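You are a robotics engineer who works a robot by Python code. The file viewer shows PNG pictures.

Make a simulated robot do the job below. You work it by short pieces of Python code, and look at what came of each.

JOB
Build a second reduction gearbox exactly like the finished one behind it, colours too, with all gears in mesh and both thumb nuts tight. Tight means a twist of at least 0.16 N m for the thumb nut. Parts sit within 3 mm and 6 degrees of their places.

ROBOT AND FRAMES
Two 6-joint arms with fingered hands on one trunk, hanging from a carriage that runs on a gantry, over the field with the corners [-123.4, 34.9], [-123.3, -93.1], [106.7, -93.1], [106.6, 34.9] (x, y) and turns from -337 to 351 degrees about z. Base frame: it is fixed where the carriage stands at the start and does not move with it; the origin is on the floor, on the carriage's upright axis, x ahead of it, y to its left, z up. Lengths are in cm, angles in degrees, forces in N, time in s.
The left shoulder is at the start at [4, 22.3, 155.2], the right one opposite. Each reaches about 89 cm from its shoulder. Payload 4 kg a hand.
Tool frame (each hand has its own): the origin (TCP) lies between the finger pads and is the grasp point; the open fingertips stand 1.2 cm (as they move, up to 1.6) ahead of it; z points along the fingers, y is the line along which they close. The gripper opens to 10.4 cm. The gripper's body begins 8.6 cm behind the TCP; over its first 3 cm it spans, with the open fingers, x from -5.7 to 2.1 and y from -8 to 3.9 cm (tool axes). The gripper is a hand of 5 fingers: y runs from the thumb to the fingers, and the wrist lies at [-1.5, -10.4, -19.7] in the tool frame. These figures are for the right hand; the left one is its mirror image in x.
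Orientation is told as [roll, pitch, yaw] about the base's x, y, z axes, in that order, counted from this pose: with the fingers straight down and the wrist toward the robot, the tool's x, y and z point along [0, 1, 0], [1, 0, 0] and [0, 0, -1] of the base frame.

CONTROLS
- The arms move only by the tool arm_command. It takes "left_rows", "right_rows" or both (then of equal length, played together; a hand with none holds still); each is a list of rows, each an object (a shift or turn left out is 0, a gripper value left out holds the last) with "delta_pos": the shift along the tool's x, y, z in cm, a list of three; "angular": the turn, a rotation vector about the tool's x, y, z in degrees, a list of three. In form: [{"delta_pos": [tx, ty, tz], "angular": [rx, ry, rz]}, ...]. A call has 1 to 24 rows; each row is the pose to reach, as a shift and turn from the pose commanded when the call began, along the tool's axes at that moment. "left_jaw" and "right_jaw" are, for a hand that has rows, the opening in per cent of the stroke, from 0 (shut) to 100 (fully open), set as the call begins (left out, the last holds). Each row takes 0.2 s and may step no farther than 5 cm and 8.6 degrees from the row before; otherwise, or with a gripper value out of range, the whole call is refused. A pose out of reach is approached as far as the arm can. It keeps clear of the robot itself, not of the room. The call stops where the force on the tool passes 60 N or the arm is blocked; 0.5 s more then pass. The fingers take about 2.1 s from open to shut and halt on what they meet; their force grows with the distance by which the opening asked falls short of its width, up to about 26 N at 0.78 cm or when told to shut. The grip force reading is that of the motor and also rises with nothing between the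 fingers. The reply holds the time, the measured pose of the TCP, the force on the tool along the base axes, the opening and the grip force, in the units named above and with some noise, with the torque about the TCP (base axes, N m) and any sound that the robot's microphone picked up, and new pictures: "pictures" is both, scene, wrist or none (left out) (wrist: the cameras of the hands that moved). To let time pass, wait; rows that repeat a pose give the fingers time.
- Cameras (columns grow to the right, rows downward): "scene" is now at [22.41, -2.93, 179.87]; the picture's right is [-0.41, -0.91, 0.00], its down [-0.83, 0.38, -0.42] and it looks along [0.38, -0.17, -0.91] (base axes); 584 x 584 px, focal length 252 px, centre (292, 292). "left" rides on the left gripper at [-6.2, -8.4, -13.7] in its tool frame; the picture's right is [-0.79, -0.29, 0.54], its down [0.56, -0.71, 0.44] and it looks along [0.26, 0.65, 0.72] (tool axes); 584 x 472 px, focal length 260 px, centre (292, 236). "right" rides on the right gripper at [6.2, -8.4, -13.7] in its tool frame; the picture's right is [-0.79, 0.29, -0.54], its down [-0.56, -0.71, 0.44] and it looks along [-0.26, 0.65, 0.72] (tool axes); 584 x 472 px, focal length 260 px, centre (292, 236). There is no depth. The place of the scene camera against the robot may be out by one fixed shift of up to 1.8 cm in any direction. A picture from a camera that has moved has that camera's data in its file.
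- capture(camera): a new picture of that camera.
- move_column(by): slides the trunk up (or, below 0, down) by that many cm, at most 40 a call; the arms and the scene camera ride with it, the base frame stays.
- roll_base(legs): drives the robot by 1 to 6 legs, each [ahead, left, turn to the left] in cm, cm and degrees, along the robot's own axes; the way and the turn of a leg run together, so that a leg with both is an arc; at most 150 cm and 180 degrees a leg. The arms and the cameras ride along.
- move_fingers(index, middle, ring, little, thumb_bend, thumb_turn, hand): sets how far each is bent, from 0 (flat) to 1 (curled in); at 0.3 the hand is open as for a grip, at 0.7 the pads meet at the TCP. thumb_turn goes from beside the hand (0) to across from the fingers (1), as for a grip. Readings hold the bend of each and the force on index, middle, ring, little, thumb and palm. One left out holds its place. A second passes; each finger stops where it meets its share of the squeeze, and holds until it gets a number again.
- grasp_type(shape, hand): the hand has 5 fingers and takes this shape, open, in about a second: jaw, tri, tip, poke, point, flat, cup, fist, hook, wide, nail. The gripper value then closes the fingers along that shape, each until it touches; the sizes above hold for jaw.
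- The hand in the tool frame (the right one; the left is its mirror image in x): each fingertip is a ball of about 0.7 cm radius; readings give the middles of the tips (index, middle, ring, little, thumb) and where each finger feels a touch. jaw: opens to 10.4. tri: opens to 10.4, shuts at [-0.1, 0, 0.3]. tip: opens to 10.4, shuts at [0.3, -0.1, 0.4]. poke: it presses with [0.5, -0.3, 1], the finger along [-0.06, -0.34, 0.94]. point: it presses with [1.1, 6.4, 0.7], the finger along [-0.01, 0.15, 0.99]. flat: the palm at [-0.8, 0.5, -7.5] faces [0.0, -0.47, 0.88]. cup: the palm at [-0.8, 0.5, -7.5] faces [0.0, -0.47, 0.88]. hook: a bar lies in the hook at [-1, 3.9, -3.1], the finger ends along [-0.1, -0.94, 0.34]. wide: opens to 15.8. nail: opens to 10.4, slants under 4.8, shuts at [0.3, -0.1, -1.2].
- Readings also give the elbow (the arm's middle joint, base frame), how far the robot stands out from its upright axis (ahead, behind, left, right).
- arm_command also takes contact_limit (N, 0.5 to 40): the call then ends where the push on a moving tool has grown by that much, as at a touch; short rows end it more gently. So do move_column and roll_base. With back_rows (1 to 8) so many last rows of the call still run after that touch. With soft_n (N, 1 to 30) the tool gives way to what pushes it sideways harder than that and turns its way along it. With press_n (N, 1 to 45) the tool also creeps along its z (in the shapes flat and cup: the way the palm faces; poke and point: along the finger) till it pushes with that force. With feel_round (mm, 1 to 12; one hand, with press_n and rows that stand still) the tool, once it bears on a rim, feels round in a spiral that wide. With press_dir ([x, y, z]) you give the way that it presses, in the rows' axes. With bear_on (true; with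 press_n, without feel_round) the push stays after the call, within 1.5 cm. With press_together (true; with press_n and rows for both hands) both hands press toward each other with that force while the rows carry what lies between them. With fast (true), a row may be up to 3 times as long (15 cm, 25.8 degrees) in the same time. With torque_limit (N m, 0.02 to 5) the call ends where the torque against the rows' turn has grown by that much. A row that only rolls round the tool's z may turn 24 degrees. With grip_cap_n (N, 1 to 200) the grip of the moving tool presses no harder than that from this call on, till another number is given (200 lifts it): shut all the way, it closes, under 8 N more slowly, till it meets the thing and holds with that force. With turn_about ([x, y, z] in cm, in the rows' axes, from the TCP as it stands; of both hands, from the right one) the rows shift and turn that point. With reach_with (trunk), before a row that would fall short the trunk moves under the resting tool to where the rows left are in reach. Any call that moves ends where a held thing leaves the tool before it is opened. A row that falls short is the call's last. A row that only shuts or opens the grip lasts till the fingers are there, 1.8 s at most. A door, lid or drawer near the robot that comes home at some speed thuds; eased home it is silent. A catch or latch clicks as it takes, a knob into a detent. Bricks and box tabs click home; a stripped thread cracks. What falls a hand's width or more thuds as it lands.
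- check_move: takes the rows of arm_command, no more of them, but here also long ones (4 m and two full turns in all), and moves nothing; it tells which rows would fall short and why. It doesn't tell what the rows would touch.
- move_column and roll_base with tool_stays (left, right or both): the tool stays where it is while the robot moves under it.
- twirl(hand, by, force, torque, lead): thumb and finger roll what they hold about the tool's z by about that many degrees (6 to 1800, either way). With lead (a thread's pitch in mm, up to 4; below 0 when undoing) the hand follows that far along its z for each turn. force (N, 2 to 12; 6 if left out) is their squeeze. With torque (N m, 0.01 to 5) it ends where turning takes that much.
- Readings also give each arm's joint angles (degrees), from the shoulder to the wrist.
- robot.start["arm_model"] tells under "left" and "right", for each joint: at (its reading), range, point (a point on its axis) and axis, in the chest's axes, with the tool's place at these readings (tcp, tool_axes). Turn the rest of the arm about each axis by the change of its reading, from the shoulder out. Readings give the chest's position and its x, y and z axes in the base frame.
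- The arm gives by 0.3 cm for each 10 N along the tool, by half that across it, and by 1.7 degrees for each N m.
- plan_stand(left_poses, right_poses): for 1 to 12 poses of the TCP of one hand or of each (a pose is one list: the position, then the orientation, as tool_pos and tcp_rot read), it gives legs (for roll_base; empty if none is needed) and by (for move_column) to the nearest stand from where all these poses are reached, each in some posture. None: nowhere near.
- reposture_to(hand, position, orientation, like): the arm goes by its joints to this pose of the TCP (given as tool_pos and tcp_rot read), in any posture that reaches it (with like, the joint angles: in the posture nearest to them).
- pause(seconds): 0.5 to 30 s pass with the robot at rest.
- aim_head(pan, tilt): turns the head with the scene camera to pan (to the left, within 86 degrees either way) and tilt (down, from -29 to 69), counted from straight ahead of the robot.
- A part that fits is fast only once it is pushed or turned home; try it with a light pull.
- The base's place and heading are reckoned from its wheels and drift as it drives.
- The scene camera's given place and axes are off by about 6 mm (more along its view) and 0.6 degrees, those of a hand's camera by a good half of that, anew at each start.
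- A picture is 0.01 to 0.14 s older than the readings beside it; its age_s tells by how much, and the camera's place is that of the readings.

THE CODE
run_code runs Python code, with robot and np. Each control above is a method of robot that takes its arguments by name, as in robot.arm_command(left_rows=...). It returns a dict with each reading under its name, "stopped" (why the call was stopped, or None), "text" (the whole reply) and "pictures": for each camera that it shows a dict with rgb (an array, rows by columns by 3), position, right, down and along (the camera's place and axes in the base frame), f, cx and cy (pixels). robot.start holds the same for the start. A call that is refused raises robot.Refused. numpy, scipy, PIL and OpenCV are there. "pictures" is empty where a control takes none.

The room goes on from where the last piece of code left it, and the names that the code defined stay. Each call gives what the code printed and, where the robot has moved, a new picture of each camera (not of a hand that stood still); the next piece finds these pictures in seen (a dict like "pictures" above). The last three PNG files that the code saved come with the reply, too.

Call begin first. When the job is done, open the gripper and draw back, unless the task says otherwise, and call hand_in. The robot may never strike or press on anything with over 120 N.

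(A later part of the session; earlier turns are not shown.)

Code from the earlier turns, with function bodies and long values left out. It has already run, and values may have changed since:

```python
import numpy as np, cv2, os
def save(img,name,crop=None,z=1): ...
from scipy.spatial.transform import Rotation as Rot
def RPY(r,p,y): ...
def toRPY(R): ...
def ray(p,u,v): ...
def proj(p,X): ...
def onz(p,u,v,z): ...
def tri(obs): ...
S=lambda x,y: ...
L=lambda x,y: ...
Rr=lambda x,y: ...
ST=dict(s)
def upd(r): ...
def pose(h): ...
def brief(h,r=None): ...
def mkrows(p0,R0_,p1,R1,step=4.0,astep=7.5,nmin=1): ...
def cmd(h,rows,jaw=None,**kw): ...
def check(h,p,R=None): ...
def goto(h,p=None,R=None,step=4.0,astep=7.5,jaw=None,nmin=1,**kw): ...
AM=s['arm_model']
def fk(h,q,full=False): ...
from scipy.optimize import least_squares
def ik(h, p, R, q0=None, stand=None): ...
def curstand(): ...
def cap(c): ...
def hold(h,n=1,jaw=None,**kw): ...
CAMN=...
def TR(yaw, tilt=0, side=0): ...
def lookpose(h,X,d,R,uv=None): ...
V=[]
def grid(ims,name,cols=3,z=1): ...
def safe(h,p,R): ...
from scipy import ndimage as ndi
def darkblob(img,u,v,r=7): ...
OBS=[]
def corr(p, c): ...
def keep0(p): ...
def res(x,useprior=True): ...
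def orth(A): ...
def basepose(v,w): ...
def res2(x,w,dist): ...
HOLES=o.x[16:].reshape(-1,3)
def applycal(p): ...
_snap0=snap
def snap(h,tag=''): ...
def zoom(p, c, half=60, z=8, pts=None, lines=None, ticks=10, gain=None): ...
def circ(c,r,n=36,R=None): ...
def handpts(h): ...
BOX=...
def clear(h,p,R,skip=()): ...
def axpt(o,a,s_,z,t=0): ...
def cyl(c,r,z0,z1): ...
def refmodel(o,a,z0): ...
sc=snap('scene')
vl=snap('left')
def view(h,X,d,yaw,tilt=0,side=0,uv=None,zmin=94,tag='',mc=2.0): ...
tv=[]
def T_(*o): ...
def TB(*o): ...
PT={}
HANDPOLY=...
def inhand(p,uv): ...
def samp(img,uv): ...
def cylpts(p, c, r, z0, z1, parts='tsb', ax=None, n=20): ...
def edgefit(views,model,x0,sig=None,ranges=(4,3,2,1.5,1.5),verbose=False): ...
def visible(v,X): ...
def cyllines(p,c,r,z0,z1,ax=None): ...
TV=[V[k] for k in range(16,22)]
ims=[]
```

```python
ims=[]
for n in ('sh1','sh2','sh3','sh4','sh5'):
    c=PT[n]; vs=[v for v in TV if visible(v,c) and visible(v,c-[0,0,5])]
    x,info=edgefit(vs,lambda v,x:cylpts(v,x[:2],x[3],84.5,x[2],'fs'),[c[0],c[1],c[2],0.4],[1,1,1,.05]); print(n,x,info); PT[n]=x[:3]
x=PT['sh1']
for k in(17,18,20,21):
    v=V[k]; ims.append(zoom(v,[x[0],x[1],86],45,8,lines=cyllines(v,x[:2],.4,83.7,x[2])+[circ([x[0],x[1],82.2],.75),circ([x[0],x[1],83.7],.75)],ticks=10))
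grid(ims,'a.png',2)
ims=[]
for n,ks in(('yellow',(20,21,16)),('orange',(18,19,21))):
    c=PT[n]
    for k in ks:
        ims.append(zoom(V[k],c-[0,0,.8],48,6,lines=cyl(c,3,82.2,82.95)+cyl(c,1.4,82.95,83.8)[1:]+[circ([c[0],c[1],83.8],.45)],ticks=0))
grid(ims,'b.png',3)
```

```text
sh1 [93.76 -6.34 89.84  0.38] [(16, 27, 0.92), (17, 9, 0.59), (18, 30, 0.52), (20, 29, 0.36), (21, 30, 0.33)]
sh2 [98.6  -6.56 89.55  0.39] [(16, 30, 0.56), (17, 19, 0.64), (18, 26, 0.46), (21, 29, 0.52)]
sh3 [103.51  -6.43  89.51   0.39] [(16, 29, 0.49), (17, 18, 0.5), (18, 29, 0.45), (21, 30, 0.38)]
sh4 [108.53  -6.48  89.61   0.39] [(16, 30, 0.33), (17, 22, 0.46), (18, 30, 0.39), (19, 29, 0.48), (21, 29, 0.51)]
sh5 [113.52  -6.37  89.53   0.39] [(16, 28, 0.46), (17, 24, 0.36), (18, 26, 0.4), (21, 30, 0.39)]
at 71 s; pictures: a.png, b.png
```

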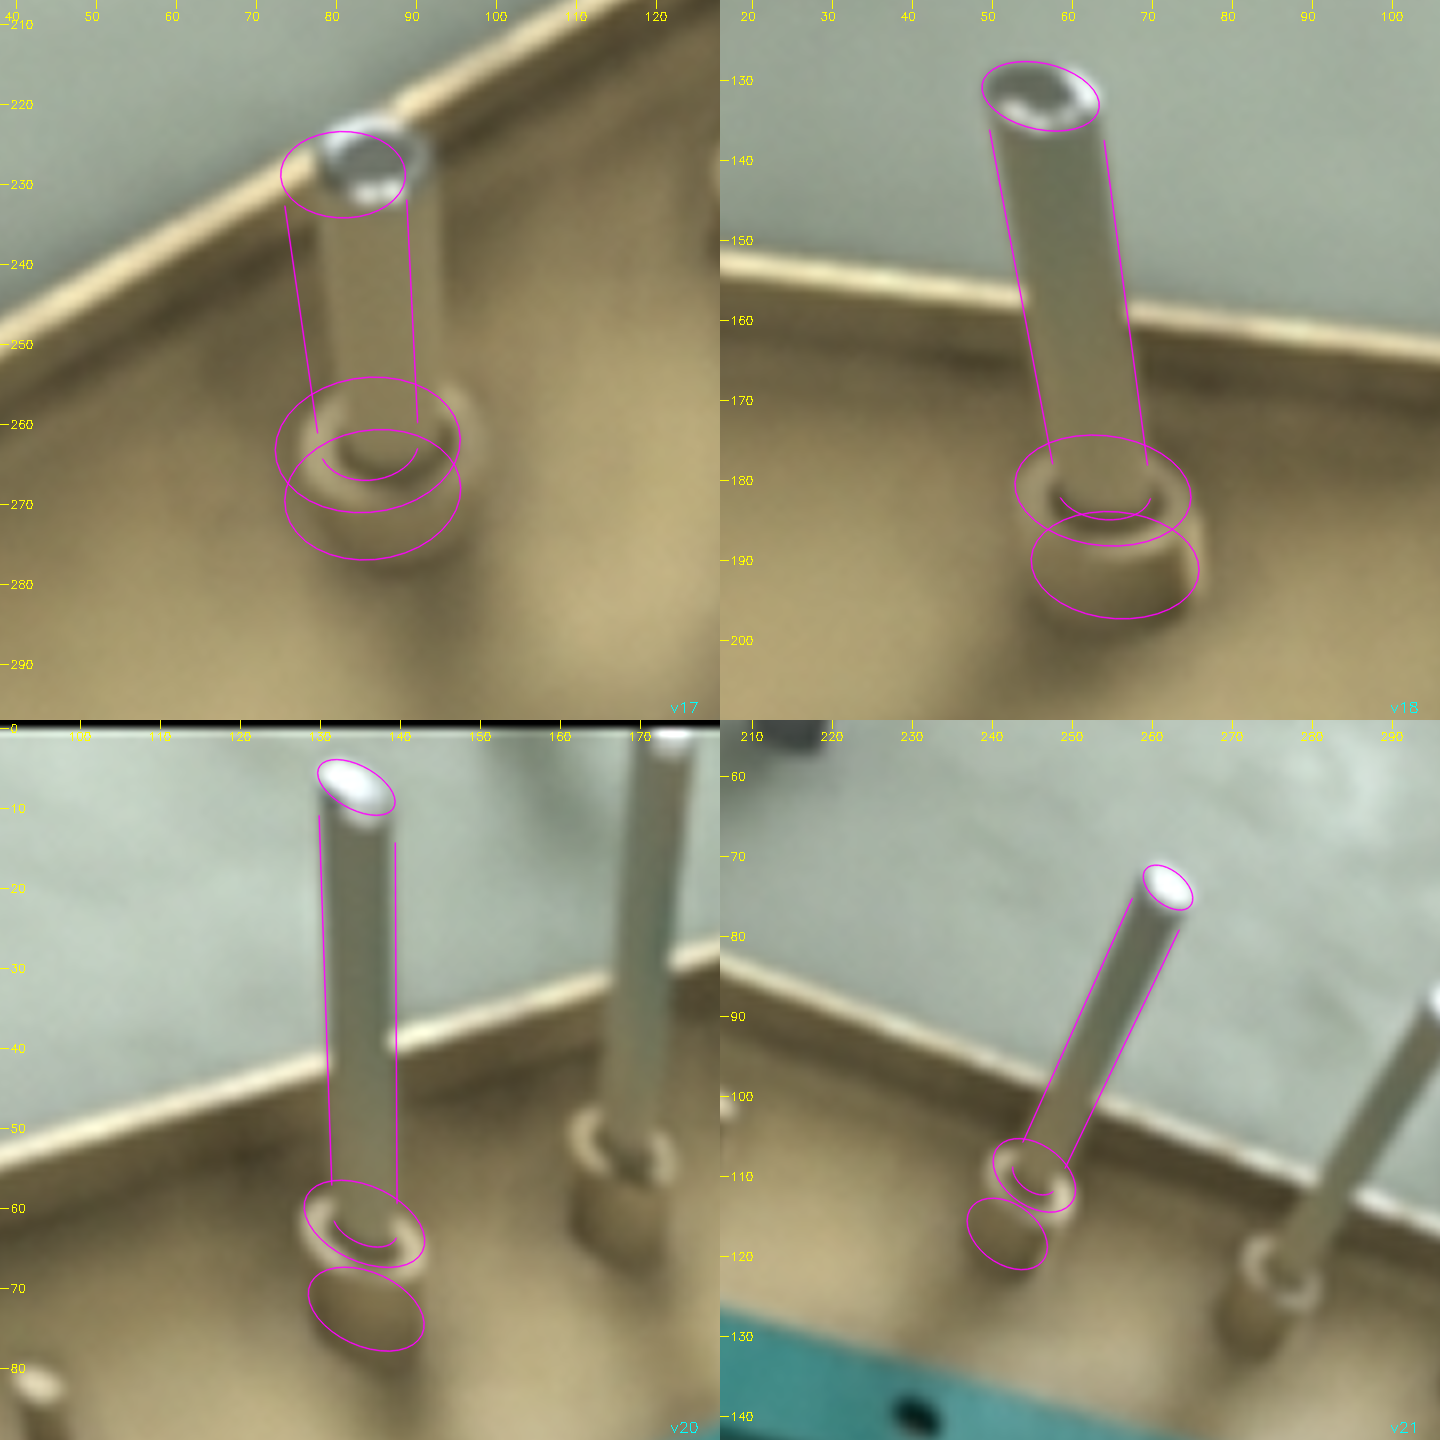

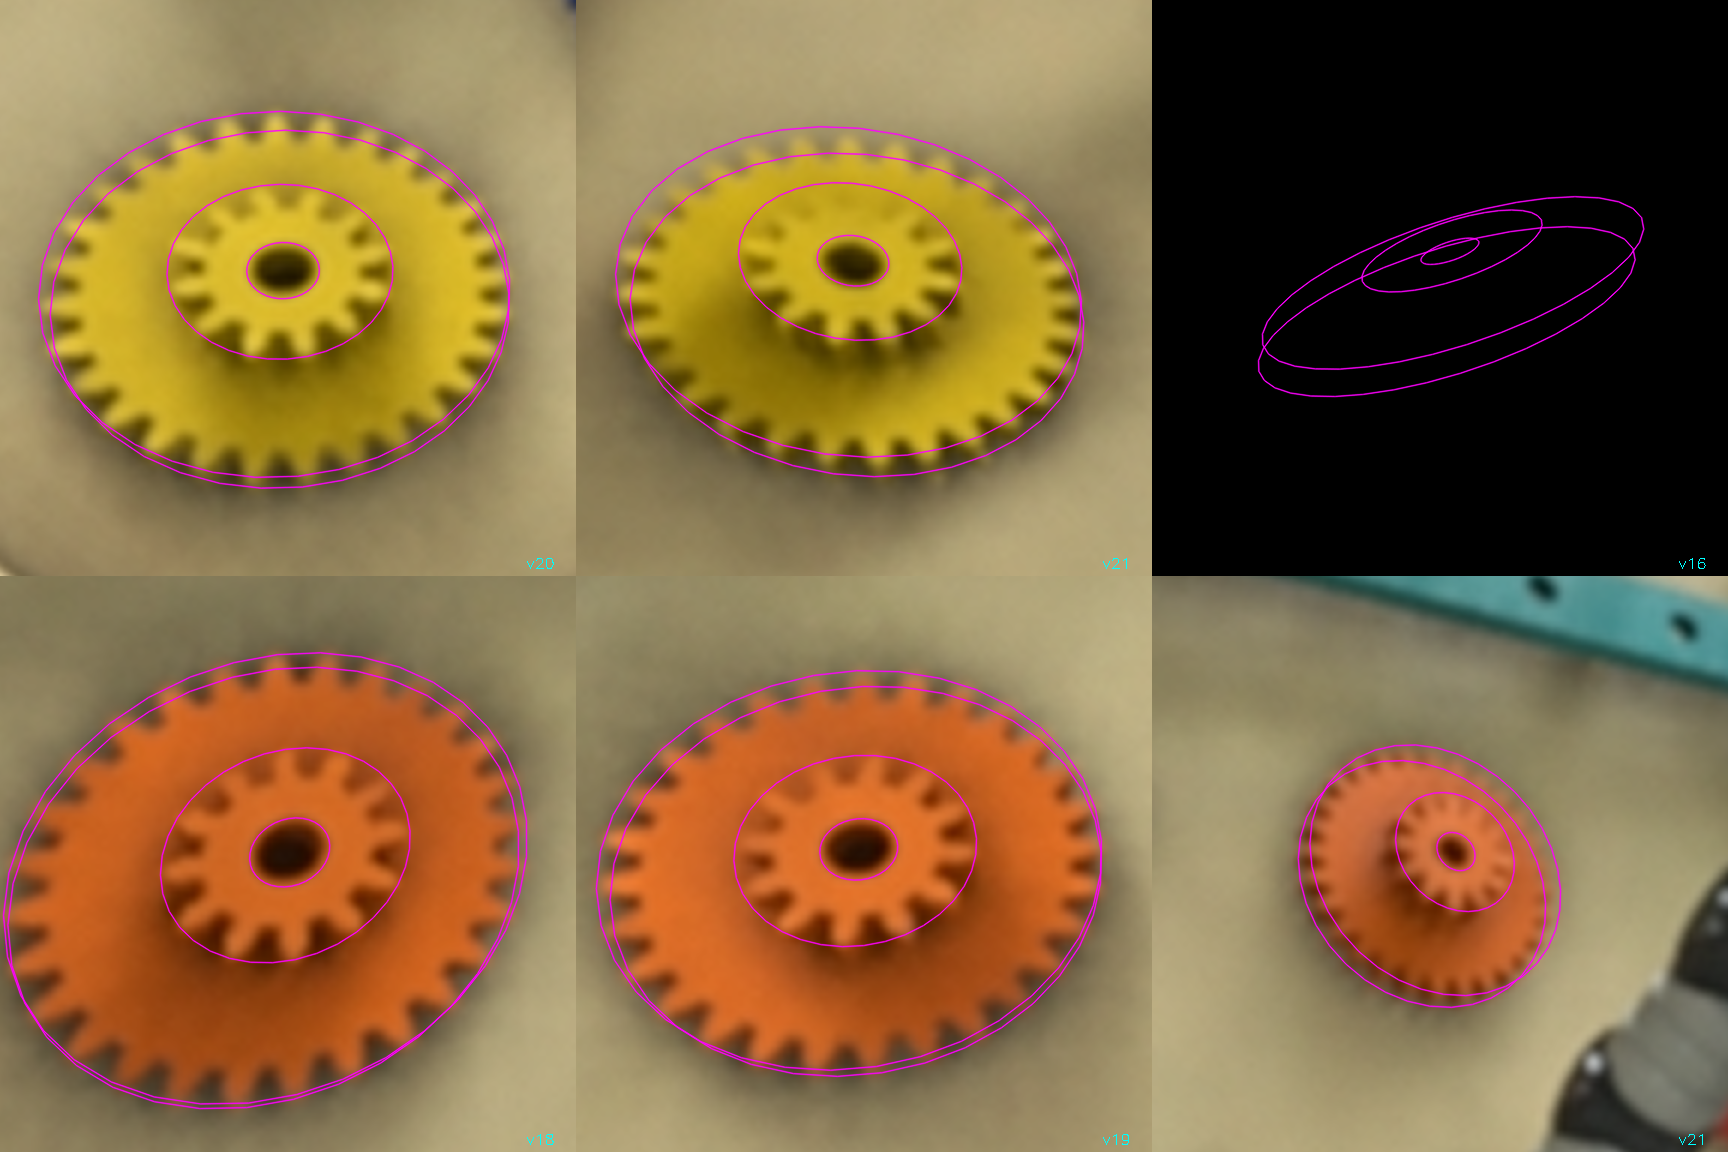

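```python
def view(h,X,d,yaw,tilt=0,side=0,uv=None,zmin=94,tag='',mc=2.0,quiet=False):
    p,R=lookpose(h,X,d,TR(yaw,tilt,side),uv)
    if p[2]<zmin: p[2]=zmin
    c=clear(h,p,R); q,e,el=ik(h,p,R); ok,t=safe(h,p,R)
    if ok and min(c.values())>mc and abs(q[1])<75:
        goto(h,p,R); upd(robot.pause(seconds=0.5)); v=snap(h,tag); v['want']=(p,R); return v
    if not quiet: print('skip',yaw,tilt,side,p,{k:float(a) for k,a in c.items()},q,t[:120])
    return None
cv_=[]
rng=np.random.default_rng(1)
for yaw in (70,50,30,10,-10,-30,-10,10,30,50):
    for j in range(2):
        for tries in range(4):
            tilt=rng.uniform(-25,20); side=rng.uniform(-20,25); uv=(rng.uniform(120,230),rng.uniform(120,330))
            v=view('right',[90,-20,83.7],rng.uniform(24,30),yaw+rng.uniform(-5,5),tilt,side,uv,zmin=95.5,tag='cal',quiet=True)
            if v: cv_.append(v); break
print([v['id'] for v in cv_],ST['right_joint angles'])
grid(cv_,'a.png',5,0.5)
```

```text
[22, 23, 24, 25, 26, 27, 28, 29, 30, 31, 32, 33, 34, 35, 36, 37, 38, 39, 40, 41] [24.8, 31.2, 0.0, 80.9, 63.6, -80.2, -48.3]
at 108 s; pictures: scene, right, a.png
```

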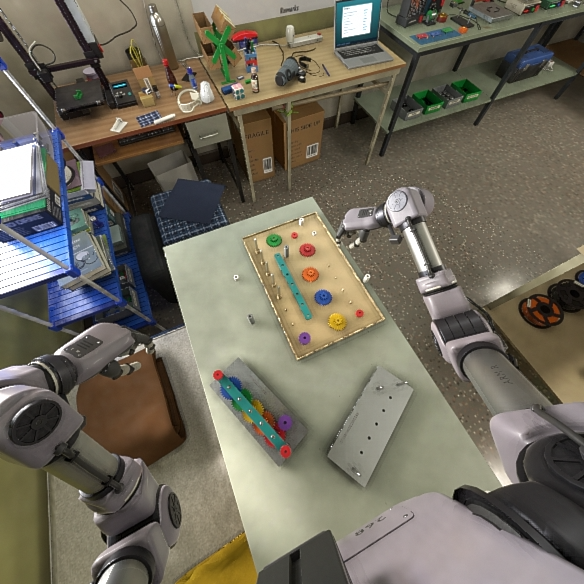

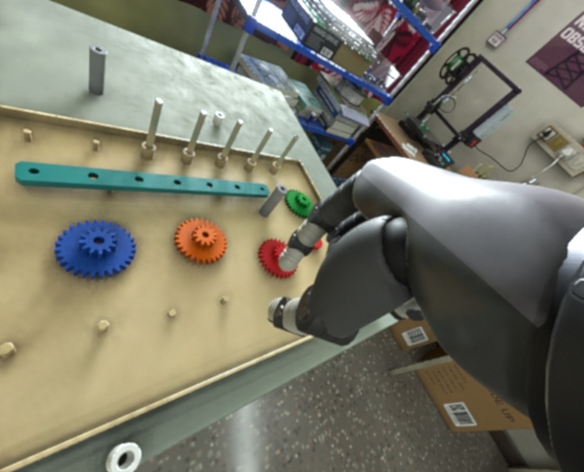

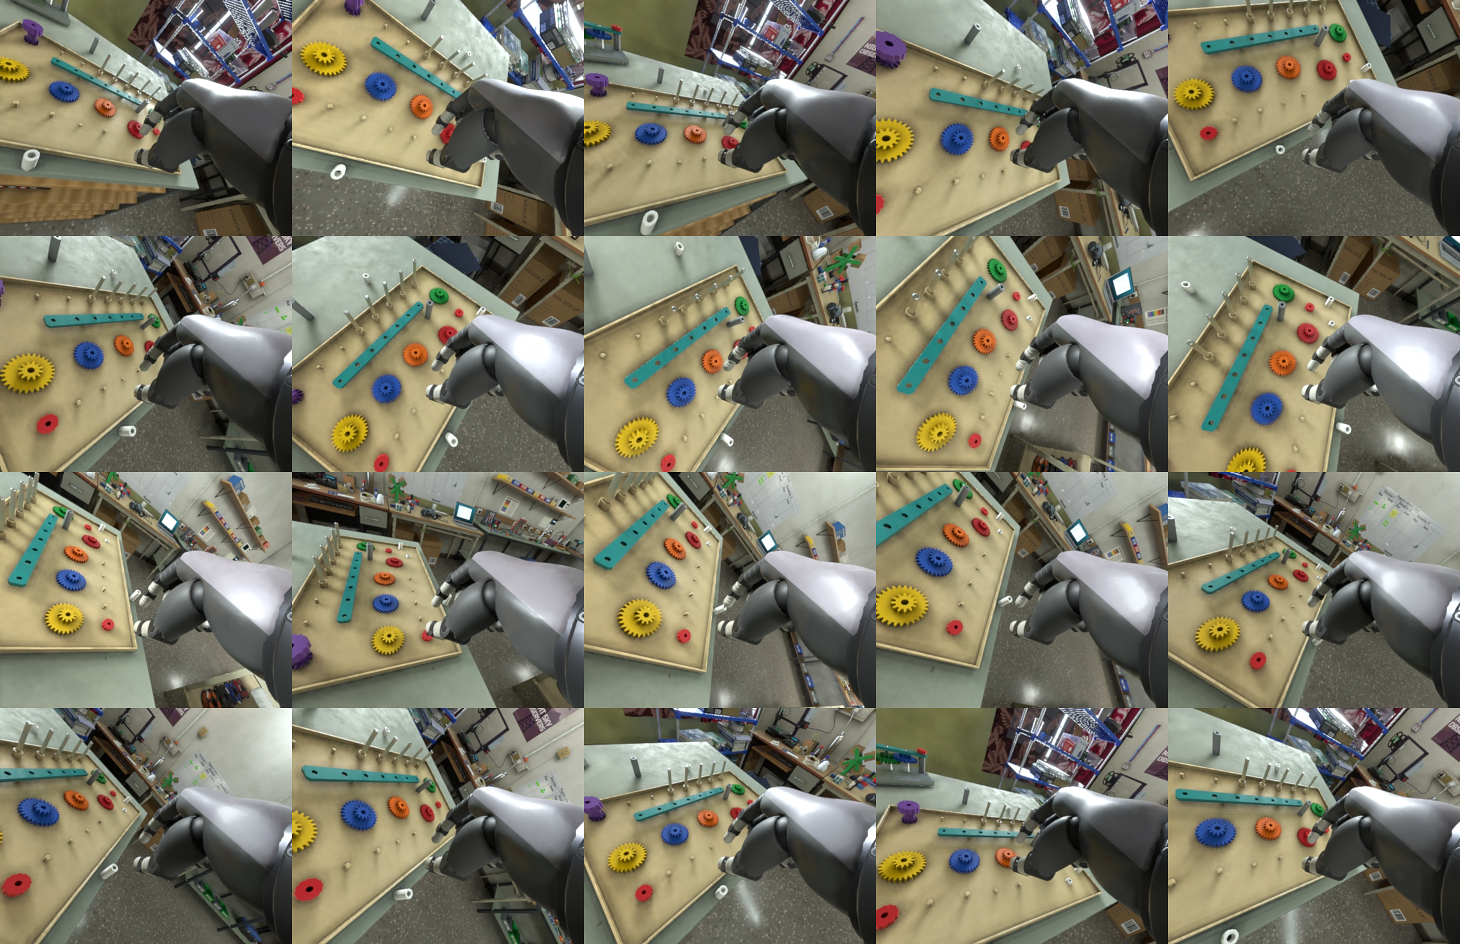

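```python
def holeblob(v,X,rad=0.42):
    uv=proj(v,X); d=(np.asarray(X)-v['position'])@v['along']; r=int(np.ceil(np.abs(proj(v,circ(X,rad))-uv).max()*1.5+1.5))
    img=v['rgb'].max(2)[...,None]
    # coarse: darkest spot near the prediction
    g=cv2.GaussianBlur(img[...,0].astype(np.float32),(0,0),1.2); x0,y0=int(uv[0]),int(uv[1]); k=max(3,r//2+1)
    w=g[y0-k:y0+k+1,x0-k:x0+k+1]
    if w.shape!=(2*k+1,2*k+1): return None
    j=np.unravel_index(w.argmin(),w.shape)
    return darkblob(img,x0-k+j[1],y0-k+j[0],r)
PT['red']=onz(V[19],198,204,83.75);PT['green']=onz(V[19],170,101,83.75);PT['nut2']=onz(V[19],221,154,83.2)
names=['yellow','blue','orange','red','green','nut1']
O2=[]
for v in [V[k] for k in range(17,42)]:
    for i,n in enumerate(names):
        X=PT[n]
        if not(visible(v,X) and all(visible(v,a) for a in circ(X,1.2,6))): continue
        w=v['position']-X
        if w[2]/np.linalg.norm(w)<0.5: continue
        b=holeblob(v,X)
        if b: O2.append((v['id'],5+i,b[0],b[1]))
ALL=[o_ for o_ in OBS]+O2; print(len(ALL))
def bundle(ALL,H0_,w,fs=0.001,ks=1e-5):
    ids=sorted({a[0] for a in ALL}); bp={k:basepose(V[k],w) for k in ids}; nH=len(H0_)
    K=np.array([ids.index(a[0]) for a in ALL]); I=np.array([a[1] for a in ALL]); UV=np.array([a[2:4] for a in ALL]); isl=np.array([V[k]['cam']=='left' for k in ids]).astype(int)
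    Pp=np.array([bp[k][0] for k in ids]);Aa=np.array([bp[k][1] for k in ids])
    def f(x):
        C=x[:16].reshape(2,8)[isl];H=x[16:16+3*nH].reshape(-1,3);D=x[16+3*nH:].reshape(-1,6)
        B=Aa@Rot.from_rotvec(np.radians(C[:,3:6]+D[:,3:])).as_matrix(); pos=Pp+np.einsum('nij,nj->ni',Aa,C[:,:3])+D[:,:3]
        X=np.einsum('nji,nj->ni',B[K],H[I]-pos[K]); n=X[:,:2]/X[:,2:]; n=n*(1+C[K,7:8]*(n*n).sum(1,keepdims=True))
        r=260.5*(1+C[K,6:7])*n+[292,236]-UV
        sg=np.array([.3,.3,.3,.35,.35,.35,fs,ks])
        return np.r_[r.ravel()/.25,(x[:16].reshape(2,8)/sg).ravel(),(D/[.05,.05,.05,.07,.07,.07]).ravel()]
    o=least_squares(f,np.r_[np.zeros(16),np.ravel(H0_),np.zeros(6*len(ids))],loss='soft_l1',f_scale=2)
    x=o.x; sd=np.sqrt(np.diag(np.linalg.inv(o.jac.T@o.jac)))
    return x[:16].reshape(2,8),x[16:16+3*nH].reshape(-1,3),x[16+3*nH:].reshape(-1,6),o.fun[:2*len(ALL)].reshape(-1,2)*.25,sd[:16],ids,o.cost
H0_=np.vstack([HOLES]+[PT[n] for n in names])
for w,fs,ks in((0.3,.001,1e-5),(0.55,.001,1e-5),(0.8,.001,1e-5),(0.55,.02,.05)):
    C,Hh,D,r,sd,ids,cost=bundle(ALL,H0_,w,fs,ks); print(w,'cost',round(cost,1),'rms',r.std().round(3),'D',D.std(0).round(3).tolist()); print(C.round(3).tolist()); print(sd.round(3).tolist())
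print(Hh); print(D[ids.index(17)])
```

```text
145
0.3 cost 758.2 rms 1.056 D [0.045, 0.027, 0.067, 0.084, 0.062, 0.081]
[[0.028, 0.53, -0.32, 0.687, -0.367, 0.219, -0.0, 0.0], [-0.257, 0.091, 0.011, 0.158, -0.279, 0.059, -0.0, -0.0]]
[0.062, 0.059, 0.066, 0.101, 0.112, 0.096, 0.001, 0.0, 0.147, 0.154, 0.129, 0.192, 0.207, 0.211, 0.001, 0.0]
0.55 cost 750.8 rms 1.051 D [0.042, 0.026, 0.064, 0.084, 0.057, 0.083]
[[0.03, 0.549, -0.282, 0.688, -0.403, 0.222, -0.0, 0.0], [-0.206, 0.093, 0.054, 0.16, -0.262, 0.013, -0.0, -0.0]]
[0.062, 0.059, 0.066, 0.101, 0.112, 0.096, 0.001, 0.0, 0.146, 0.154, 0.128, 0.192, 0.206, 0.211, 0.001, 0.0]
0.8 cost 753.9 rms 1.044 D [0.044, 0.032, 0.063, 0.087, 0.057, 0.087]
[[0.034, 0.567, -0.244, 0.691, -0.44, 0.227, -0.0, 0.0], [-0.156, 0.093, 0.096, 0.162, -0.244, -0.032, -0.0, -0.0]]
[0.062, 0.059, 0.067, 0.101, 0.113, 0.096, 0.001, 0.0, 0.145, 0.154, 0.129, 0.193, 0.204, 0.212, 0.001, 0.0]
0.55 cost 750.0 rms 1.051 D [0.042, 0.027, 0.066, 0.085, 0.057, 0.085]
[[0.02, 0.534, -0.197, 0.664, -0.364, 0.215, -0.004, -0.001], [-0.2, 0.07, 0.148, 0.094, -0.3, -0.002, -0.004, -0.003]]
[0.063, 0.061, 0.112, 0.104, 0.12, 0.096, 0.004, 0.003, 0.152, 0.161, 0.252, 0.24, 0.221, 0.218, 0.009, 0.012]
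[[ 52.45 -22.25  83.99]
 [ 50.49 -18.71  83.99]
 [ 48.54 -15.15  84.  ]
 [ 46.58 -11.61  84.01]
 [ 44.63  -8.06  84.02]
 [ 78.22 -19.87  84.26]
 [ 87.73 -19.74  84.25]
 [ 97.38 -19.71  84.1 ]
 [107.32 -23.19  83.34]
 [116.49 -13.59  83.5 ]
 [ 77.7  -27.68  83.69]]
[-0.05  0.02  0.17  0.09  0.03  0.03]
at 108 s; pictures: none, as the robot has not moved
```

```python
C,Hh,D,r,sd,ids,cost=bundle(ALL,H0_,0.55)
for i in range(11):
    m=[j for j,a in enumerate(ALL) if a[1]==i]; print(i,len(m),[(ALL[j][0],round(float(np.linalg.norm(r[j])),1)) for j in m])
ims=[zoom(V[a[0]],a[2:4],10,6,pts=[a[2:4]],ticks=0) for a in O2]
grid(ims,'a.png',13)
```

```text
0 11 [(0, 0.1), (1, 0.1), (2, 0.2), (3, 0.3), (4, 0.1), (5, 0.0), (6, 0.3), (7, 0.0), (8, 0.0), (9, 0.1), (10, 0.1)]
1 11 [(0, 0.1), (1, 0.1), (2, 0.0), (3, 0.1), (4, 0.1), (5, 0.1), (6, 0.0), (7, 0.0), (8, 0.0), (9, 0.0), (10, 0.0)]
2 11 [(0, 0.1), (1, 0.0), (2, 0.1), (3, 0.1), (4, 0.1), (5, 0.1), (6, 0.1), (7, 0.2), (8, 0.0), (9, 0.0), (10, 0.1)]
3 11 [(0, 0.1), (1, 0.1), (2, 0.1), (3, 0.1), (4, 0.1), (5, 0.1), (6, 0.1), (7, 0.1), (8, 0.1), (9, 0.0), (10, 0.1)]
4 11 [(0, 0.1), (1, 0.1), (2, 0.2), (3, 0.0), (4, 0.1), (5, 0.1), (6, 0.1), (7, 0.1), (8, 0.1), (9, 0.1), (10, 0.2)]
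5 15 [(20, 0.3), (21, 0.0), (23, 0.1), (26, 0.2), (27, 0.2), (28, 0.3), (29, 0.1), (30, 0.2), (32, 0.1), (33, 0.2), (34, 0.1), (35, 0.3), (36, 0.2), (39, 0.1), (40, 0.0)]
6 23 [(17, 0.2), (20, 0.3), (21, 0.2), (22, 0.2), (23, 0.2), (24, 0.2), (25, 0.3), (26, 0.7), (27, 0.1), (28, 0.4), (29, 0.4), (30, 0.9), (31, 0.3), (32, 0.8), (33, 0.6), (34, 0.7), (35, 1.5), (36, 0.9), (37, 0.5), (38, 0.1), (39, 0.1), (40, 0.1), (41, 0.1)]
7 24 [(17, 1.2), (18, 0.2), (19, 0.5), (20, 0.6), (21, 0.2), (22, 0.4), (23, 0.1), (24, 0.5), (25, 0.3), (26, 0.5), (27, 0.6), (28, 0.4), (29, 1.2), (30, 0.5), (31, 0.7), (32, 5.9), (33, 5.9), (34, 6.4), (35, 6.5), (36, 5.8), (37, 1.0), (38, 1.1), (39, 0.7), (41, 0.3)]
8 9 [(18, 0.3), (19, 0.1), (20, 3.3), (26, 1.4), (30, 2.2), (31, 0.8), (35, 1.0), (36, 1.7), (38, 3.1)]
9 9 [(17, 5.1), (19, 1.0), (20, 5.0), (26, 1.0), (28, 1.1), (29, 4.7), (30, 1.0), (31, 0.4), (39, 3.1)]
10 10 [(20, 0.2), (21, 0.1), (26, 0.3), (27, 0.1), (30, 0.5), (32, 0.1), (34, 0.1), (35, 0.3), (36, 0.2), (39, 0.2)]
at 108 s; pictures: a.png
```

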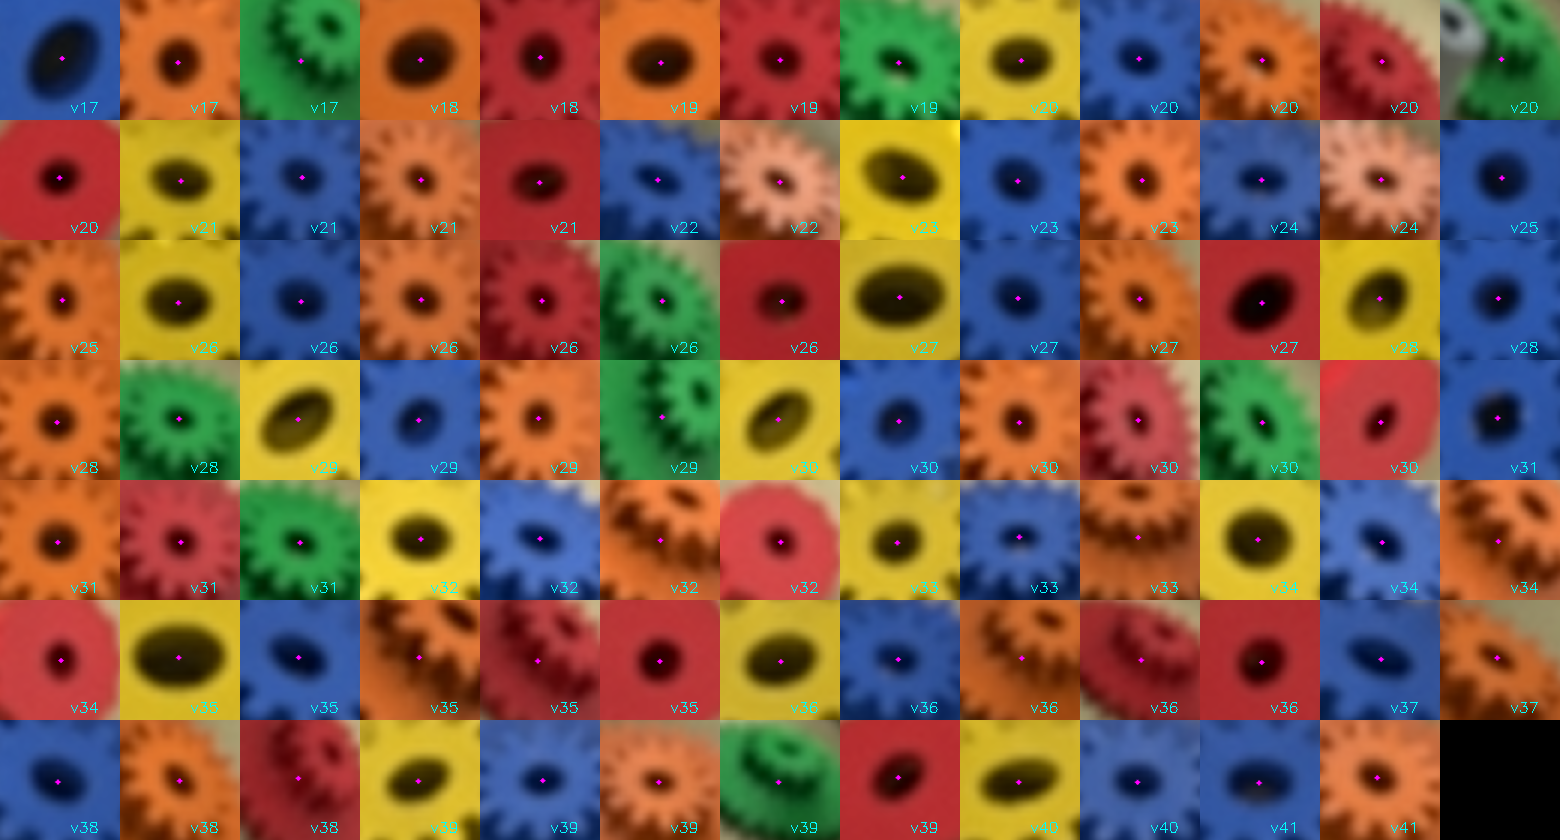

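```python
bad={(17,9),(20,9),(29,9),(32,7),(33,7),(34,7),(35,7),(35,8),(36,7),(36,8),(38,8),(39,9)}
ALL2=[a for a in ALL if (a[0],a[1]) not in bad]
for w,fs,ks in((0.3,.001,1e-5),(0.8,.001,1e-5),(0.55,.02,.05),(0.55,.001,1e-5)):
    C,Hh,D,r,sd,ids,cost=bundle(ALL2,H0_,w,fs,ks); print(w,'cost',round(cost,1),'rms',r.std().round(3),'D',D.std(0).round(3).tolist()); print(C.round(3).tolist()); print(sd.round(3).tolist())
print(Hh); print(D[ids.index(17)])
print('want - measured', np.std([V[k]['want'][0]-V[k]['pt']-D[ids.index(k),:3] for k in range(22,42)],0))
```

```text
0.3 cost 37.0 rms 0.068 D [0.03, 0.028, 0.026, 0.032, 0.029, 0.02]
[[-0.007, 0.366, -0.296, 0.367, -0.424, -0.078, -0.0, -0.0], [-0.182, 0.121, -0.001, 0.12, -0.304, 0.054, -0.0, 0.0]]
[0.056, 0.051, 0.061, 0.087, 0.097, 0.083, 0.001, 0.0, 0.146, 0.154, 0.127, 0.19, 0.206, 0.21, 0.001, 0.0]
0.8 cost 42.5 rms 0.075 D [0.028, 0.034, 0.027, 0.034, 0.029, 0.024]
[[-0.008, 0.412, -0.223, 0.404, -0.478, -0.08, 0.0, -0.0], [-0.082, 0.124, 0.077, 0.126, -0.273, -0.045, -0.0, 0.0]]
[0.057, 0.052, 0.062, 0.088, 0.098, 0.084, 0.001, 0.0, 0.144, 0.153, 0.127, 0.191, 0.204, 0.21, 0.001, 0.0]
0.55 cost 33.4 rms 0.068 D [0.025, 0.028, 0.025, 0.031, 0.025, 0.021]
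[[-0.013, 0.389, -0.236, 0.385, -0.435, -0.079, -0.001, -0.001], [-0.143, 0.092, 0.094, 0.034, -0.298, -0.024, -0.005, 0.002]]
[0.057, 0.054, 0.102, 0.091, 0.101, 0.084, 0.003, 0.002, 0.15, 0.161, 0.248, 0.238, 0.219, 0.216, 0.009, 0.012]
0.55 cost 33.7 rms 0.068 D [0.025, 0.028, 0.024, 0.03, 0.026, 0.021]
[[-0.008, 0.389, -0.26, 0.385, -0.451, -0.079, 0.0, -0.0], [-0.132, 0.123, 0.038, 0.123, -0.289, 0.005, -0.0, 0.0]]
[0.056, 0.051, 0.061, 0.087, 0.098, 0.083, 0.001, 0.0, 0.144, 0.153, 0.127, 0.19, 0.205, 0.209, 0.001, 0.0]
[[ 52.41 -22.23  83.91]
 [ 50.45 -18.69  83.91]
 [ 48.5  -15.15  83.91]
 [ 46.53 -11.62  83.91]
 [ 44.57  -8.08  83.9 ]
 [ 78.18 -19.86  84.13]
 [ 87.7  -19.72  84.12]
 [ 97.34 -19.71  84.13]
 [106.92 -23.17  84.12]
 [115.95 -13.72  84.11]
 [ 77.67 -27.68  83.56]]
[-0.01  0.04 -0.02  0.02 -0.04  0.01]
want - measured [0.1  0.09 0.12]
at 108 s; pictures: none, as the robot has not moved
```

```python
CAL={'right':C[0,:6].copy(),'left':C[1,:6].copy()}
for v in V:
    applycal(v)
    if v['id'] in ids:
        d=D[ids.index(v['id'])]; v['position']=v['position']+d[:3]; B=np.array([v['right'],v['down'],v['along']]).T@Rot.from_rotvec(np.radians(d[3:])).as_matrix(); v['right'],v['down'],v['along']=B.T
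HOLES=Hh[:5].copy()
for i,n in enumerate(names): PT[n]=Hh[5+i]
TV=[V[k] for k in range(17,42)]
def seen_by(c,h0=0,vs=None,dmax=45): return [v for v in (vs or TV) if visible(v,c) and visible(v,c-[0,0,h0]) and np.linalg.norm(v['position']-c)<dmax]
for n in ('sh1','sh2','sh3','sh4','sh5'):
    c=PT[n].copy(); c[2]=90.2; vs=seen_by(c,5)
    x,info=edgefit(vs,lambda v,x:cylpts(v,x[:2],x[3],84.8,x[2],'fs'),[c[0],c[1],c[2],0.4],[1,1,1,.05],ranges=(3,2,1.5,1.5)); print(n,x,len(vs),np.mean([i[2] for i in info if i[2]])); PT[n]=x[:3]
for n,h,z0 in(('post1',5.7,82),('post2',5.7,82.5),('spA',1.8,82),('spS',.9,82.5),('spB',2.7,82.5),('spT',3.6,82)):
    c=PT[n].copy(); c[2]=z0+h; vs=seen_by(c,h,dmax=50)
    x,info=edgefit(vs,lambda v,x:cylpts(v,x[:2],x[4],x[2],x[3],'fsb'),[c[0],c[1],z0,c[2],0.8],[1,1,.3,.3,.02],ranges=(3,2,1.5,1.5)); print(n,x,x[3]-x[2],len(vs),np.mean([i[2] for i in info if i[2]])); PT[n]=np.array([x[0],x[1],x[3]])
goto('right',[88,-25,102],TR(20))
for sh,js in(('tip',(30,25,20,15,10,7,0,25)),('nail',(45,35,28,22,15,8,0)),('tri',(70,58,40,27,15,8,0))):
    upd(robot.grasp_type(shape=sh,hand='right'))
    for j in js:
        hold('right',1,jaw=j); hold('right',2); t=np.array(ST['right_fingertips']); print(sh,j,ST['right_width'],t[0],t[1],t[4],ST['right_grasp_force'])
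```

```text
sh1 [93.85 -6.47 89.92  0.38] 19 0.42894736842105263
sh2 [98.73 -6.46 89.87  0.38] 20 0.413
sh3 [103.68  -6.37  89.85   0.37] 20 0.4345
sh4 [108.63  -6.49  89.87   0.38] 11 0.42181818181818187
sh5 [113.65  -6.4   89.85   0.38] 6 0.445
post1 [89.65  4.81 82.   87.31  0.78] 5.303977636620729 5 0.33599999999999997
post2 [108.   -15.45  82.38  88.03   0.77] 5.6541008223887275 20 0.42800000000000005
spA [106.42   4.15  82.08  83.89   0.75] 1.8078994105960504 7 0.3885714285714286
spS [112.59 -28.82  82.38  83.14   0.8 ] 0.754634503679128 8 0.41874999999999996
spB [119.01 -26.44  82.44  84.84   0.85] 2.403042015003237 4 0.41000000000000003
spT [ 87.52 -36.13  82.05  85.52   0.82] 3.4779376750134645 15 0.3886666666666667
tip 30 2.81 [0.67 2.21 0.53] [-1.07 -0.44 -4.69] [ 0.   -2.26  0.29] 0.1
tip 25 2.45 [0.69 1.9  0.4 ] [-1.04 -0.43 -4.74] [-0.02 -2.04  0.32] 0.0
tip 20 2.06 [0.74 1.71 0.37] [-1.04 -0.43 -4.74] [ 0.   -1.9   0.32] 0.0
tip 15 1.64 [0.77 1.32 0.43] [-1.04 -0.43 -4.74] [-0.02 -1.57  0.35] 0.0
tip 10 0.93 [0.64 1.2  0.45] [-0.99 -0.4  -4.75] [ 0.1  -1.25  0.27] 0.0
tip 7 0.66 [0.59 0.98 0.43] [-0.99 -0.4  -4.75] [ 0.05 -1.21  0.37] 0.1
tip 0 0.0 [ 0.52 -0.83 -0.05] [-1.03 -0.31 -5.22] [-0.41  0.41 -0.03] 25.9
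tip 25 2.48 [0.66 2.01 0.37] [-0.99 -0.36 -4.71] [ 0.02 -2.1   0.3 ] 0.1
nail 45 4.82 [ 0.89  2.95 -1.07] [-0.94 -0.26 -4.68] [-0.06 -3.11 -1.27] 0.1
nail 35 3.55 [ 0.83  2.4  -1.18] [-1.01 -0.44 -4.68] [ 0.1  -2.54 -1.25] 0.1
nail 28 2.9 [ 0.82  2.08 -1.14] [-1.01 -0.44 -4.68] [ 0.   -2.23 -1.34] 0.1
nail 22 2.19 [ 0.85  1.85 -1.18] [-1.01 -0.44 -4.68] [-0.07 -1.9  -1.44] 0.1
nail 15 1.43 [ 0.71  1.43 -1.2 ] [-0.97 -0.48 -4.67] [ 0.14 -1.56 -1.24] 0.0
nail 8 0.7 [ 0.75  0.88 -1.17] [-1.03 -0.39 -4.68] [ 0.04 -1.18 -1.3 ] 0.0
nail 0 0.0 [ 0.62  0.02 -1.27] [-1.   -0.43 -5.04] [-0.34 -0.09 -1.56] 26.2
tri 70 7.42 [1.03 4.49 0.47] [-0.99  4.39  0.39] [ 0.04 -4.32  0.29] 0.0
tri 58 6.12 [0.89 3.68 0.4 ] [-1.01  3.68  0.37] [-0.02 -3.84  0.3 ] 0.0
tri 40 4.22 [0.87 2.86 0.36] [-0.98  2.79  0.43] [ 0.04 -2.8   0.28] 0.0
tri 27 2.73 [0.67 2.1  0.38] [-0.93  2.07  0.39] [-0.01 -2.28  0.3 ] 0.0
tri 15 1.42 [0.66 1.47 0.4 ] [-1.03  1.47  0.41] [-0.02 -1.56  0.26] 0.0
tri 8 0.61 [0.58 1.11 0.35] [-0.92  1.05  0.43] [-0.02 -1.2   0.21] 0.0
tri 0 0.01 [0.59 0.44 0.37] [-1.    0.12  0.11] [-0.07 -0.08  0.12] 25.4
at 148 s; pictures: scene, right
```

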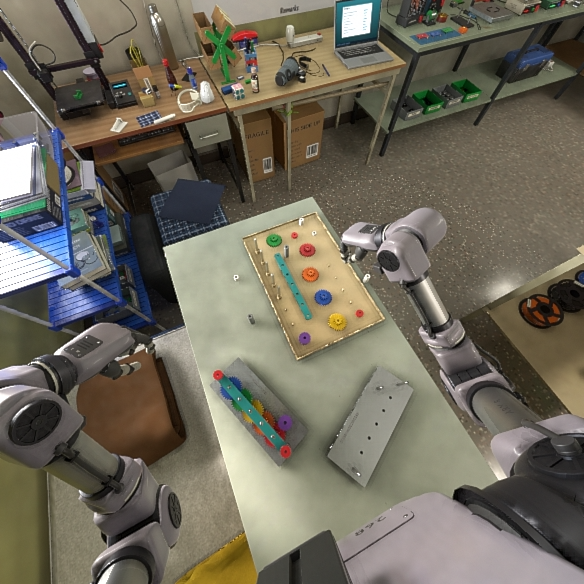

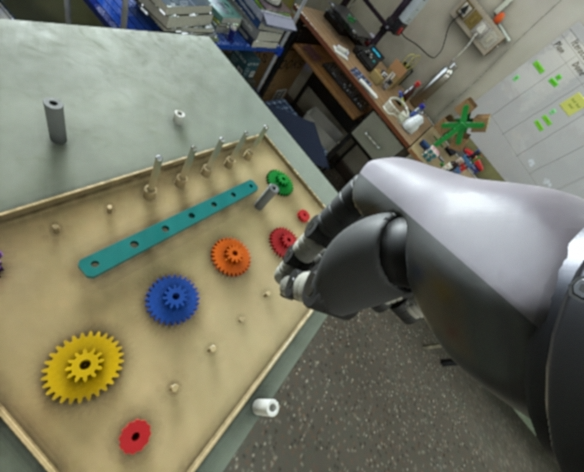

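```python
CP={'left':None,'right':None}
def meas(h):
    v=_snap0(h); V.pop(); keep0(v); applycal(v); return v['pt'],v['Rt']
def cur(h):
    if CP[h] is None: CP[h]=meas(h)
    return CP[h]
def fuse(h,g=0.3):
    p,R=meas(h)
    if CP[h] is None: CP[h]=(p,R); return
    a,B=CP[h]; rv=Rot.from_matrix(B.T@R).as_rotvec()
    if np.linalg.norm(p-a)>0.45 or np.degrees(np.linalg.norm(rv))>1.2: print('  pose off',p-a,np.degrees(rv)); g=1
    CP[h]=(a+g*(p-a),B@Rot.from_rotvec(rv*g).as_matrix())
def fell(r): return 'out of reach' in r['text'] or 'fall short' in r['text'] or 'fell short' in r['text']
def extra(r):
    keys=[k for k in r if k not in('text','pictures','stopped')]
    std=('time','left_','right_','trunk','robot x','stands','chest','head','left joints','right joints')
    return [l for l in r['text'].split('\n') if not l.startswith(std)]
def goto(h,p=None,R=None,step=4.0,astep=7.5,jaw=None,nmin=1,fz=True,**kw):
    p0,Ra=cur(h); p=p0 if p is None else np.asarray(p,float); R=Ra if R is None else R
    for it in range(8):
        p0,Ra=cur(h); rows=mkrows(p0,Ra,p,R,step,astep,nmin); use=rows[:24]
        r=cmd(h,use,jaw=jaw,**kw); ex=extra(r)
        if ex: print('  ',ex)
        if r['stopped'] or fell(r) or 'press_n' in kw or 'soft_n' in kw:
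            CP[h]=None
            if r['stopped']: print('STOPPED',r['stopped'])
            break
        CP[h]=(p0+Ra@np.array(use[-1]['delta_pos']),Ra@Rot.from_rotvec(use[-1]['angular'],degrees=True).as_matrix())
        if len(rows)<=24:
            if fz: fuse(h)
            break
    return r
def rel(h,d,step=1.0,**kw):
    p,R=cur(h); return goto(h,p+np.asarray(d,float),R,step=step,fz=False,**kw)
def drive(x,y,hd=None):
    st=curstand(); hd=st[2] if hd is None else hd; dh=hd-st[2]; legs=[]
    if abs(dh)>0.5: legs.append([0,0,dh]); a=np.radians(hd)
    else: a=np.radians(st[2])
    d=np.array([x-st[0],y-st[1]]); legs.append([d[0]*np.cos(a)+d[1]*np.sin(a),-d[0]*np.sin(a)+d[1]*np.cos(a),0])
    r=upd(robot.roll_base(legs=[[float(b) for b in l] for l in legs])); CP['left']=CP['right']=None
    print('drive',r['stopped'],np.round(curstand(),2),extra(r)); return r
def column(by,**kw):
    r=upd(robot.move_column(by=by,**kw)); CP['left']=CP['right']=None; return r
for st in([6,7,-28,138],[8,10,-28,138],[10,4,-20,138]):
    print(st)
    for p in([44.6,-8.1,86],[52.4,-22.2,86],[42.5,-4.3,91],[54.5,-26,91],[48,-15,102]):
        q,e,el=ik('right',p,TR(29.2),AM['right']['at'],st); print('  R',p,q,round(e,2),el)
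    for yaw,tilt,side,d,uv in[(-70,25,0,28,(420,170)),(-80,25,0,28,(400,170)),(-60,25,-15,28,(430,170)),(-70,10,0,30,(420,100))]:
        p,R=lookpose('left',[48.5,-15,87],d,TR(yaw,tilt,side),uv); q,e,el=ik('left',p,R,AM['left']['at'],st); print('  L',yaw,tilt,p,p+R@CAMN['left'][0],q,round(e,2),el)
for st in([45,18,-28,138],[60,18,-28,138]):
    print(st)
    for n in('sh1','sh5','yellow','green','spA','spT','spB','post1'):
        q,e,el=ik('right',PT[n],TR(29.2),AM['right']['at'],st); print('  R',n,q,round(e,2),el)
```

```text
[6, 7, -28, 138]
  R [44.6, -8.1, 86] [  3.69 -23.     0.    90.5   17.08 -77.71 -61.26] 7.48 [  9.05  -8.85 -31.41]
  R [52.4, -22.2, 86] [ 21.21 -17.89   0.    73.9   13.04 -73.44 -55.19] 0.0 [ 18.67 -11.72 -29.43]
  R [42.5, -4.3, 91] [ -0.02 -23.     0.   101.92  21.72 -87.12 -59.89] 11.6 [  7.01  -8.85 -31.67]
  R [54.5, -26, 91] [ 27.83 -14.85   0.    74.04  15.87 -79.48 -52.58] 0.0 [ 22.2  -13.48 -28.  ]
  R [48, -15, 102] [  19.27  -23.      0.    104.22   14.32 -103.51  -48.14] 6.02 [ 17.31  -8.85 -28.9 ]
  L -70 25 [56.81 -0.39 90.41] [46.4  10.08 99.27] [ -4.71   7.26   0.   108.3   49.97 -56.5  -48.12] 0.0 [  4.22  26.64 -34.27]
  L -80 25 [57.77 -1.57 89.56] [49.34 10.55 98.43] [  1.66   9.73   0.   100.49  59.58 -62.92 -57.57] 0.0 [  8.01  28.11 -33.82]
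  L -60 25 [57.06  0.23 87.4 ] [48.   11.03 97.3 ] [ -2.9   11.53   0.    99.51  61.71 -53.38 -43.18] 0.0 [  5.32  29.17 -33.83]
  L -70 10 [59.3   3.4  89.37] [ 49.83  11.28 101.4 ] [  1.64   8.7    0.   105.    38.92 -69.72 -40.74] 0.0 [  8.    27.5  -33.92]
[8, 10, -28, 138]
  R [44.6, -8.1, 86] [  0.91 -23.     0.    96.01  14.68 -79.8  -61.44] 5.2 [  7.53  -8.85 -31.62]
  R [52.4, -22.2, 86] [ 20.04 -13.76   0.    77.32  17.15 -75.98 -55.91] 0.0 [ 18.29 -14.11 -30.36]
  R [42.5, -4.3, 91] [ -2.49 -23.     0.   107.11  19.37 -89.17 -60.1 ] 9.24 [  5.64  -8.85 -31.77]
  R [54.5, -26, 91] [ 26.78 -10.6    0.    77.03  20.03 -81.74 -53.2 ] 0.0 [ 21.94 -15.96 -28.83]
  R [48, -15, 102] [  17.28  -23.      0.    108.84   11.82 -105.58  -49.36] 3.64 [ 16.3   -8.85 -29.34]
  L -70 25 [56.81 -0.39 90.41] [46.4  10.08 99.27] [ -5.01  -0.1    0.   109.18  43.74 -58.6  -49.52] 0.0 [  4.01  22.24 -34.55]
  L -80 25 [57.77 -1.57 89.56] [49.34 10.55 98.43] [  1.13   3.28   0.   101.84  53.23 -64.36 -57.54] 0.0 [  7.71  24.27 -34.29]
  L -60 25 [57.06  0.23 87.4 ] [48.   11.03 97.3 ] [ -3.47   5.2    0.   101.04  55.27 -54.77 -42.85] 0.0 [  4.95  25.41 -34.39]
  L -70 10 [59.3   3.4  89.37] [ 49.83  11.28 101.4 ] [  1.33   1.73   0.   106.09  32.57 -71.42 -41.84] 0.0 [  7.83  23.34 -34.32]
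[10, 4, -20, 138]
  R [44.6, -8.1, 86] [ -7.97 -23.     0.   104.64  15.34 -77.18 -58.28] 6.67 [  2.6   -8.85 -31.78]
  R [52.4, -22.2, 86] [  8.19 -14.31   0.    93.26  13.77 -77.17 -50.4 ] 0.0 [ 11.74 -13.79 -32.57]
  R [42.5, -4.3, 91] [-11.24 -23.     0.   114.85  20.32 -85.83 -57.19] 10.84 [  0.79  -8.85 -31.65]
  R [54.5, -26, 91] [ 14.48  -9.98   0.    95.15  17.4  -84.47 -46.62] 0.0 [ 15.4  -16.33 -32.06]
  R [48, -15, 102] [   8.76  -23.      0.    120.83   10.84 -106.8   -45.67] 4.97 [ 11.81  -8.85 -30.84]
  L -70 25 [56.81 -0.39 90.41] [46.4  10.08 99.27] [ -6.08   0.08   0.   110.84  48.56 -64.56 -55.08] 0.0 [  3.37  22.34 -34.54]
  L -80 25 [57.77 -1.57 89.56] [49.34 10.55 98.43] [  0.37   2.39   0.   103.18  56.02 -70.94 -62.36] 0.0 [  7.25  23.73 -34.36]
  L -60 25 [57.06  0.23 87.4 ] [48.   11.03 97.3 ] [ -3.97   5.11   0.   102.02  59.04 -61.26 -48.11] 0.0 [  4.65  25.36 -34.4 ]
  L -70 10 [59.3   3.4  89.37] [ 49.83  11.28 101.4 ] [  0.68   0.7    0.   107.52  35.81 -76.37 -48.28] 0.0 [  7.44  22.72 -34.37]
[45, 18, -28, 138]
  R sh1 [ 23.6  -23.     0.    74.22   9.26 -76.19 -52.57] 1.49 [ 19.45  -8.85 -27.81]
  R sh5 [ 60.19 -23.     0.    12.45  17.71 -40.84 -49.64] 6.69 [ 32.98  -8.85 -13.12]
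  R yellow [  6.95  -0.37   0.    93.85  30.52 -80.18 -56.95] 0.0 [ 11.16 -22.07 -33.79]
  R green [ 57.11 -18.65   0.    13.67  20.72 -36.99 -55.82] 11.63 [ 33.02 -11.29 -15.16]
  R spA [ 55.72 -23.     0.     5.41  32.58 -35.07 -64.25] 7.21 [ 31.87  -8.85 -15.34]
  R spT [ 43.95   9.65   0.    38.49  42.58 -69.32 -73.68] 0.0 [ 29.72 -28.06 -22.33]
  R spB [ 59.82 -11.09   0.    14.85  27.32 -39.17 -62.91] 16.59 [ 34.71 -15.67 -14.36]
  R post1 [ 15.2  -23.     0.    75.79  18.58 -73.94 -58.18] 9.27 [ 15.22  -8.85 -29.77]
[60, 18, -28, 138]
  R sh1 [ -0.17 -23.     0.   108.28  10.31 -89.38 -59.71] 1.34 [  6.93  -8.85 -31.68]
  R sh5 [ 32.84 -23.     0.    58.91   9.5  -68.84 -50.24] 1.05 [ 23.71  -8.85 -24.97]
  R yellow [-16.58  16.5    0.   115.39  44.64 -74.14 -52.24] 0.0 [ -2.52 -32.07 -32.48]
  R green [ 53.88 -14.47   0.    14.61  25.25 -45.71 -61.37] 0.2 [ 32.69 -13.7  -17.2 ]
  R spA [ 19.13 -23.     0.    64.12  17.55 -65.2  -58.97] 7.6 [ 17.24  -8.85 -28.93]
  R spT [ 13.69  23.75   0.    81.66  55.59 -77.87 -62.37] 0.0 [ 14.39 -36.15 -29.89]
  R spB [ 57.06  -5.91   0.    15.87  32.08 -48.57 -68.45] 5.57 [ 34.37 -18.75 -16.07]
  R post1 [-12.44 -23.     0.   110.29  20.44 -83.77 -65.82] 8.47 [  0.13  -8.85 -31.58]
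at 148 s; pictures: none, as the robot has not moved
```

```python
vl2=snap('left'); print(tri([(V[16],218,343),(vl2,143,405)]), tri([(V[16],290,372),(vl2,233,405)]))
for z in (100,110,120): print(z,onz(V[15],67,240,z),onz(V[15],58,133,z+40))
grid([zoom(V[16],(220,380),(130,90),3,ticks=20),zoom(vl2,(190,390),(130,90),3,ticks=20)],'a.png',2)
print(ST['left_joint angles'],ST['left_elbow'])
```

```text
(array([132.76,  55.3 ,  83.01]), [[0.3, 0.4], [-0.4, -0.3]]) (array([133.24,  55.11,  54.7 ]), [[0.2, 0.3], [-0.2, -0.3]])
100 [130.82  46.75 100.  ] [104.32  19.22 140.  ]
110 [119.58  39.91 110.  ] [ 84.27  12.47 150.  ]
120 [108.34  33.08 120.  ] [ 64.22   5.72 160.  ]
[13.7, 6.4, 0.0, 136.8, 38.4, -115.2, -20.2] [54.85, 34.16, 103.91]
at 150 s; pictures: a.png
```

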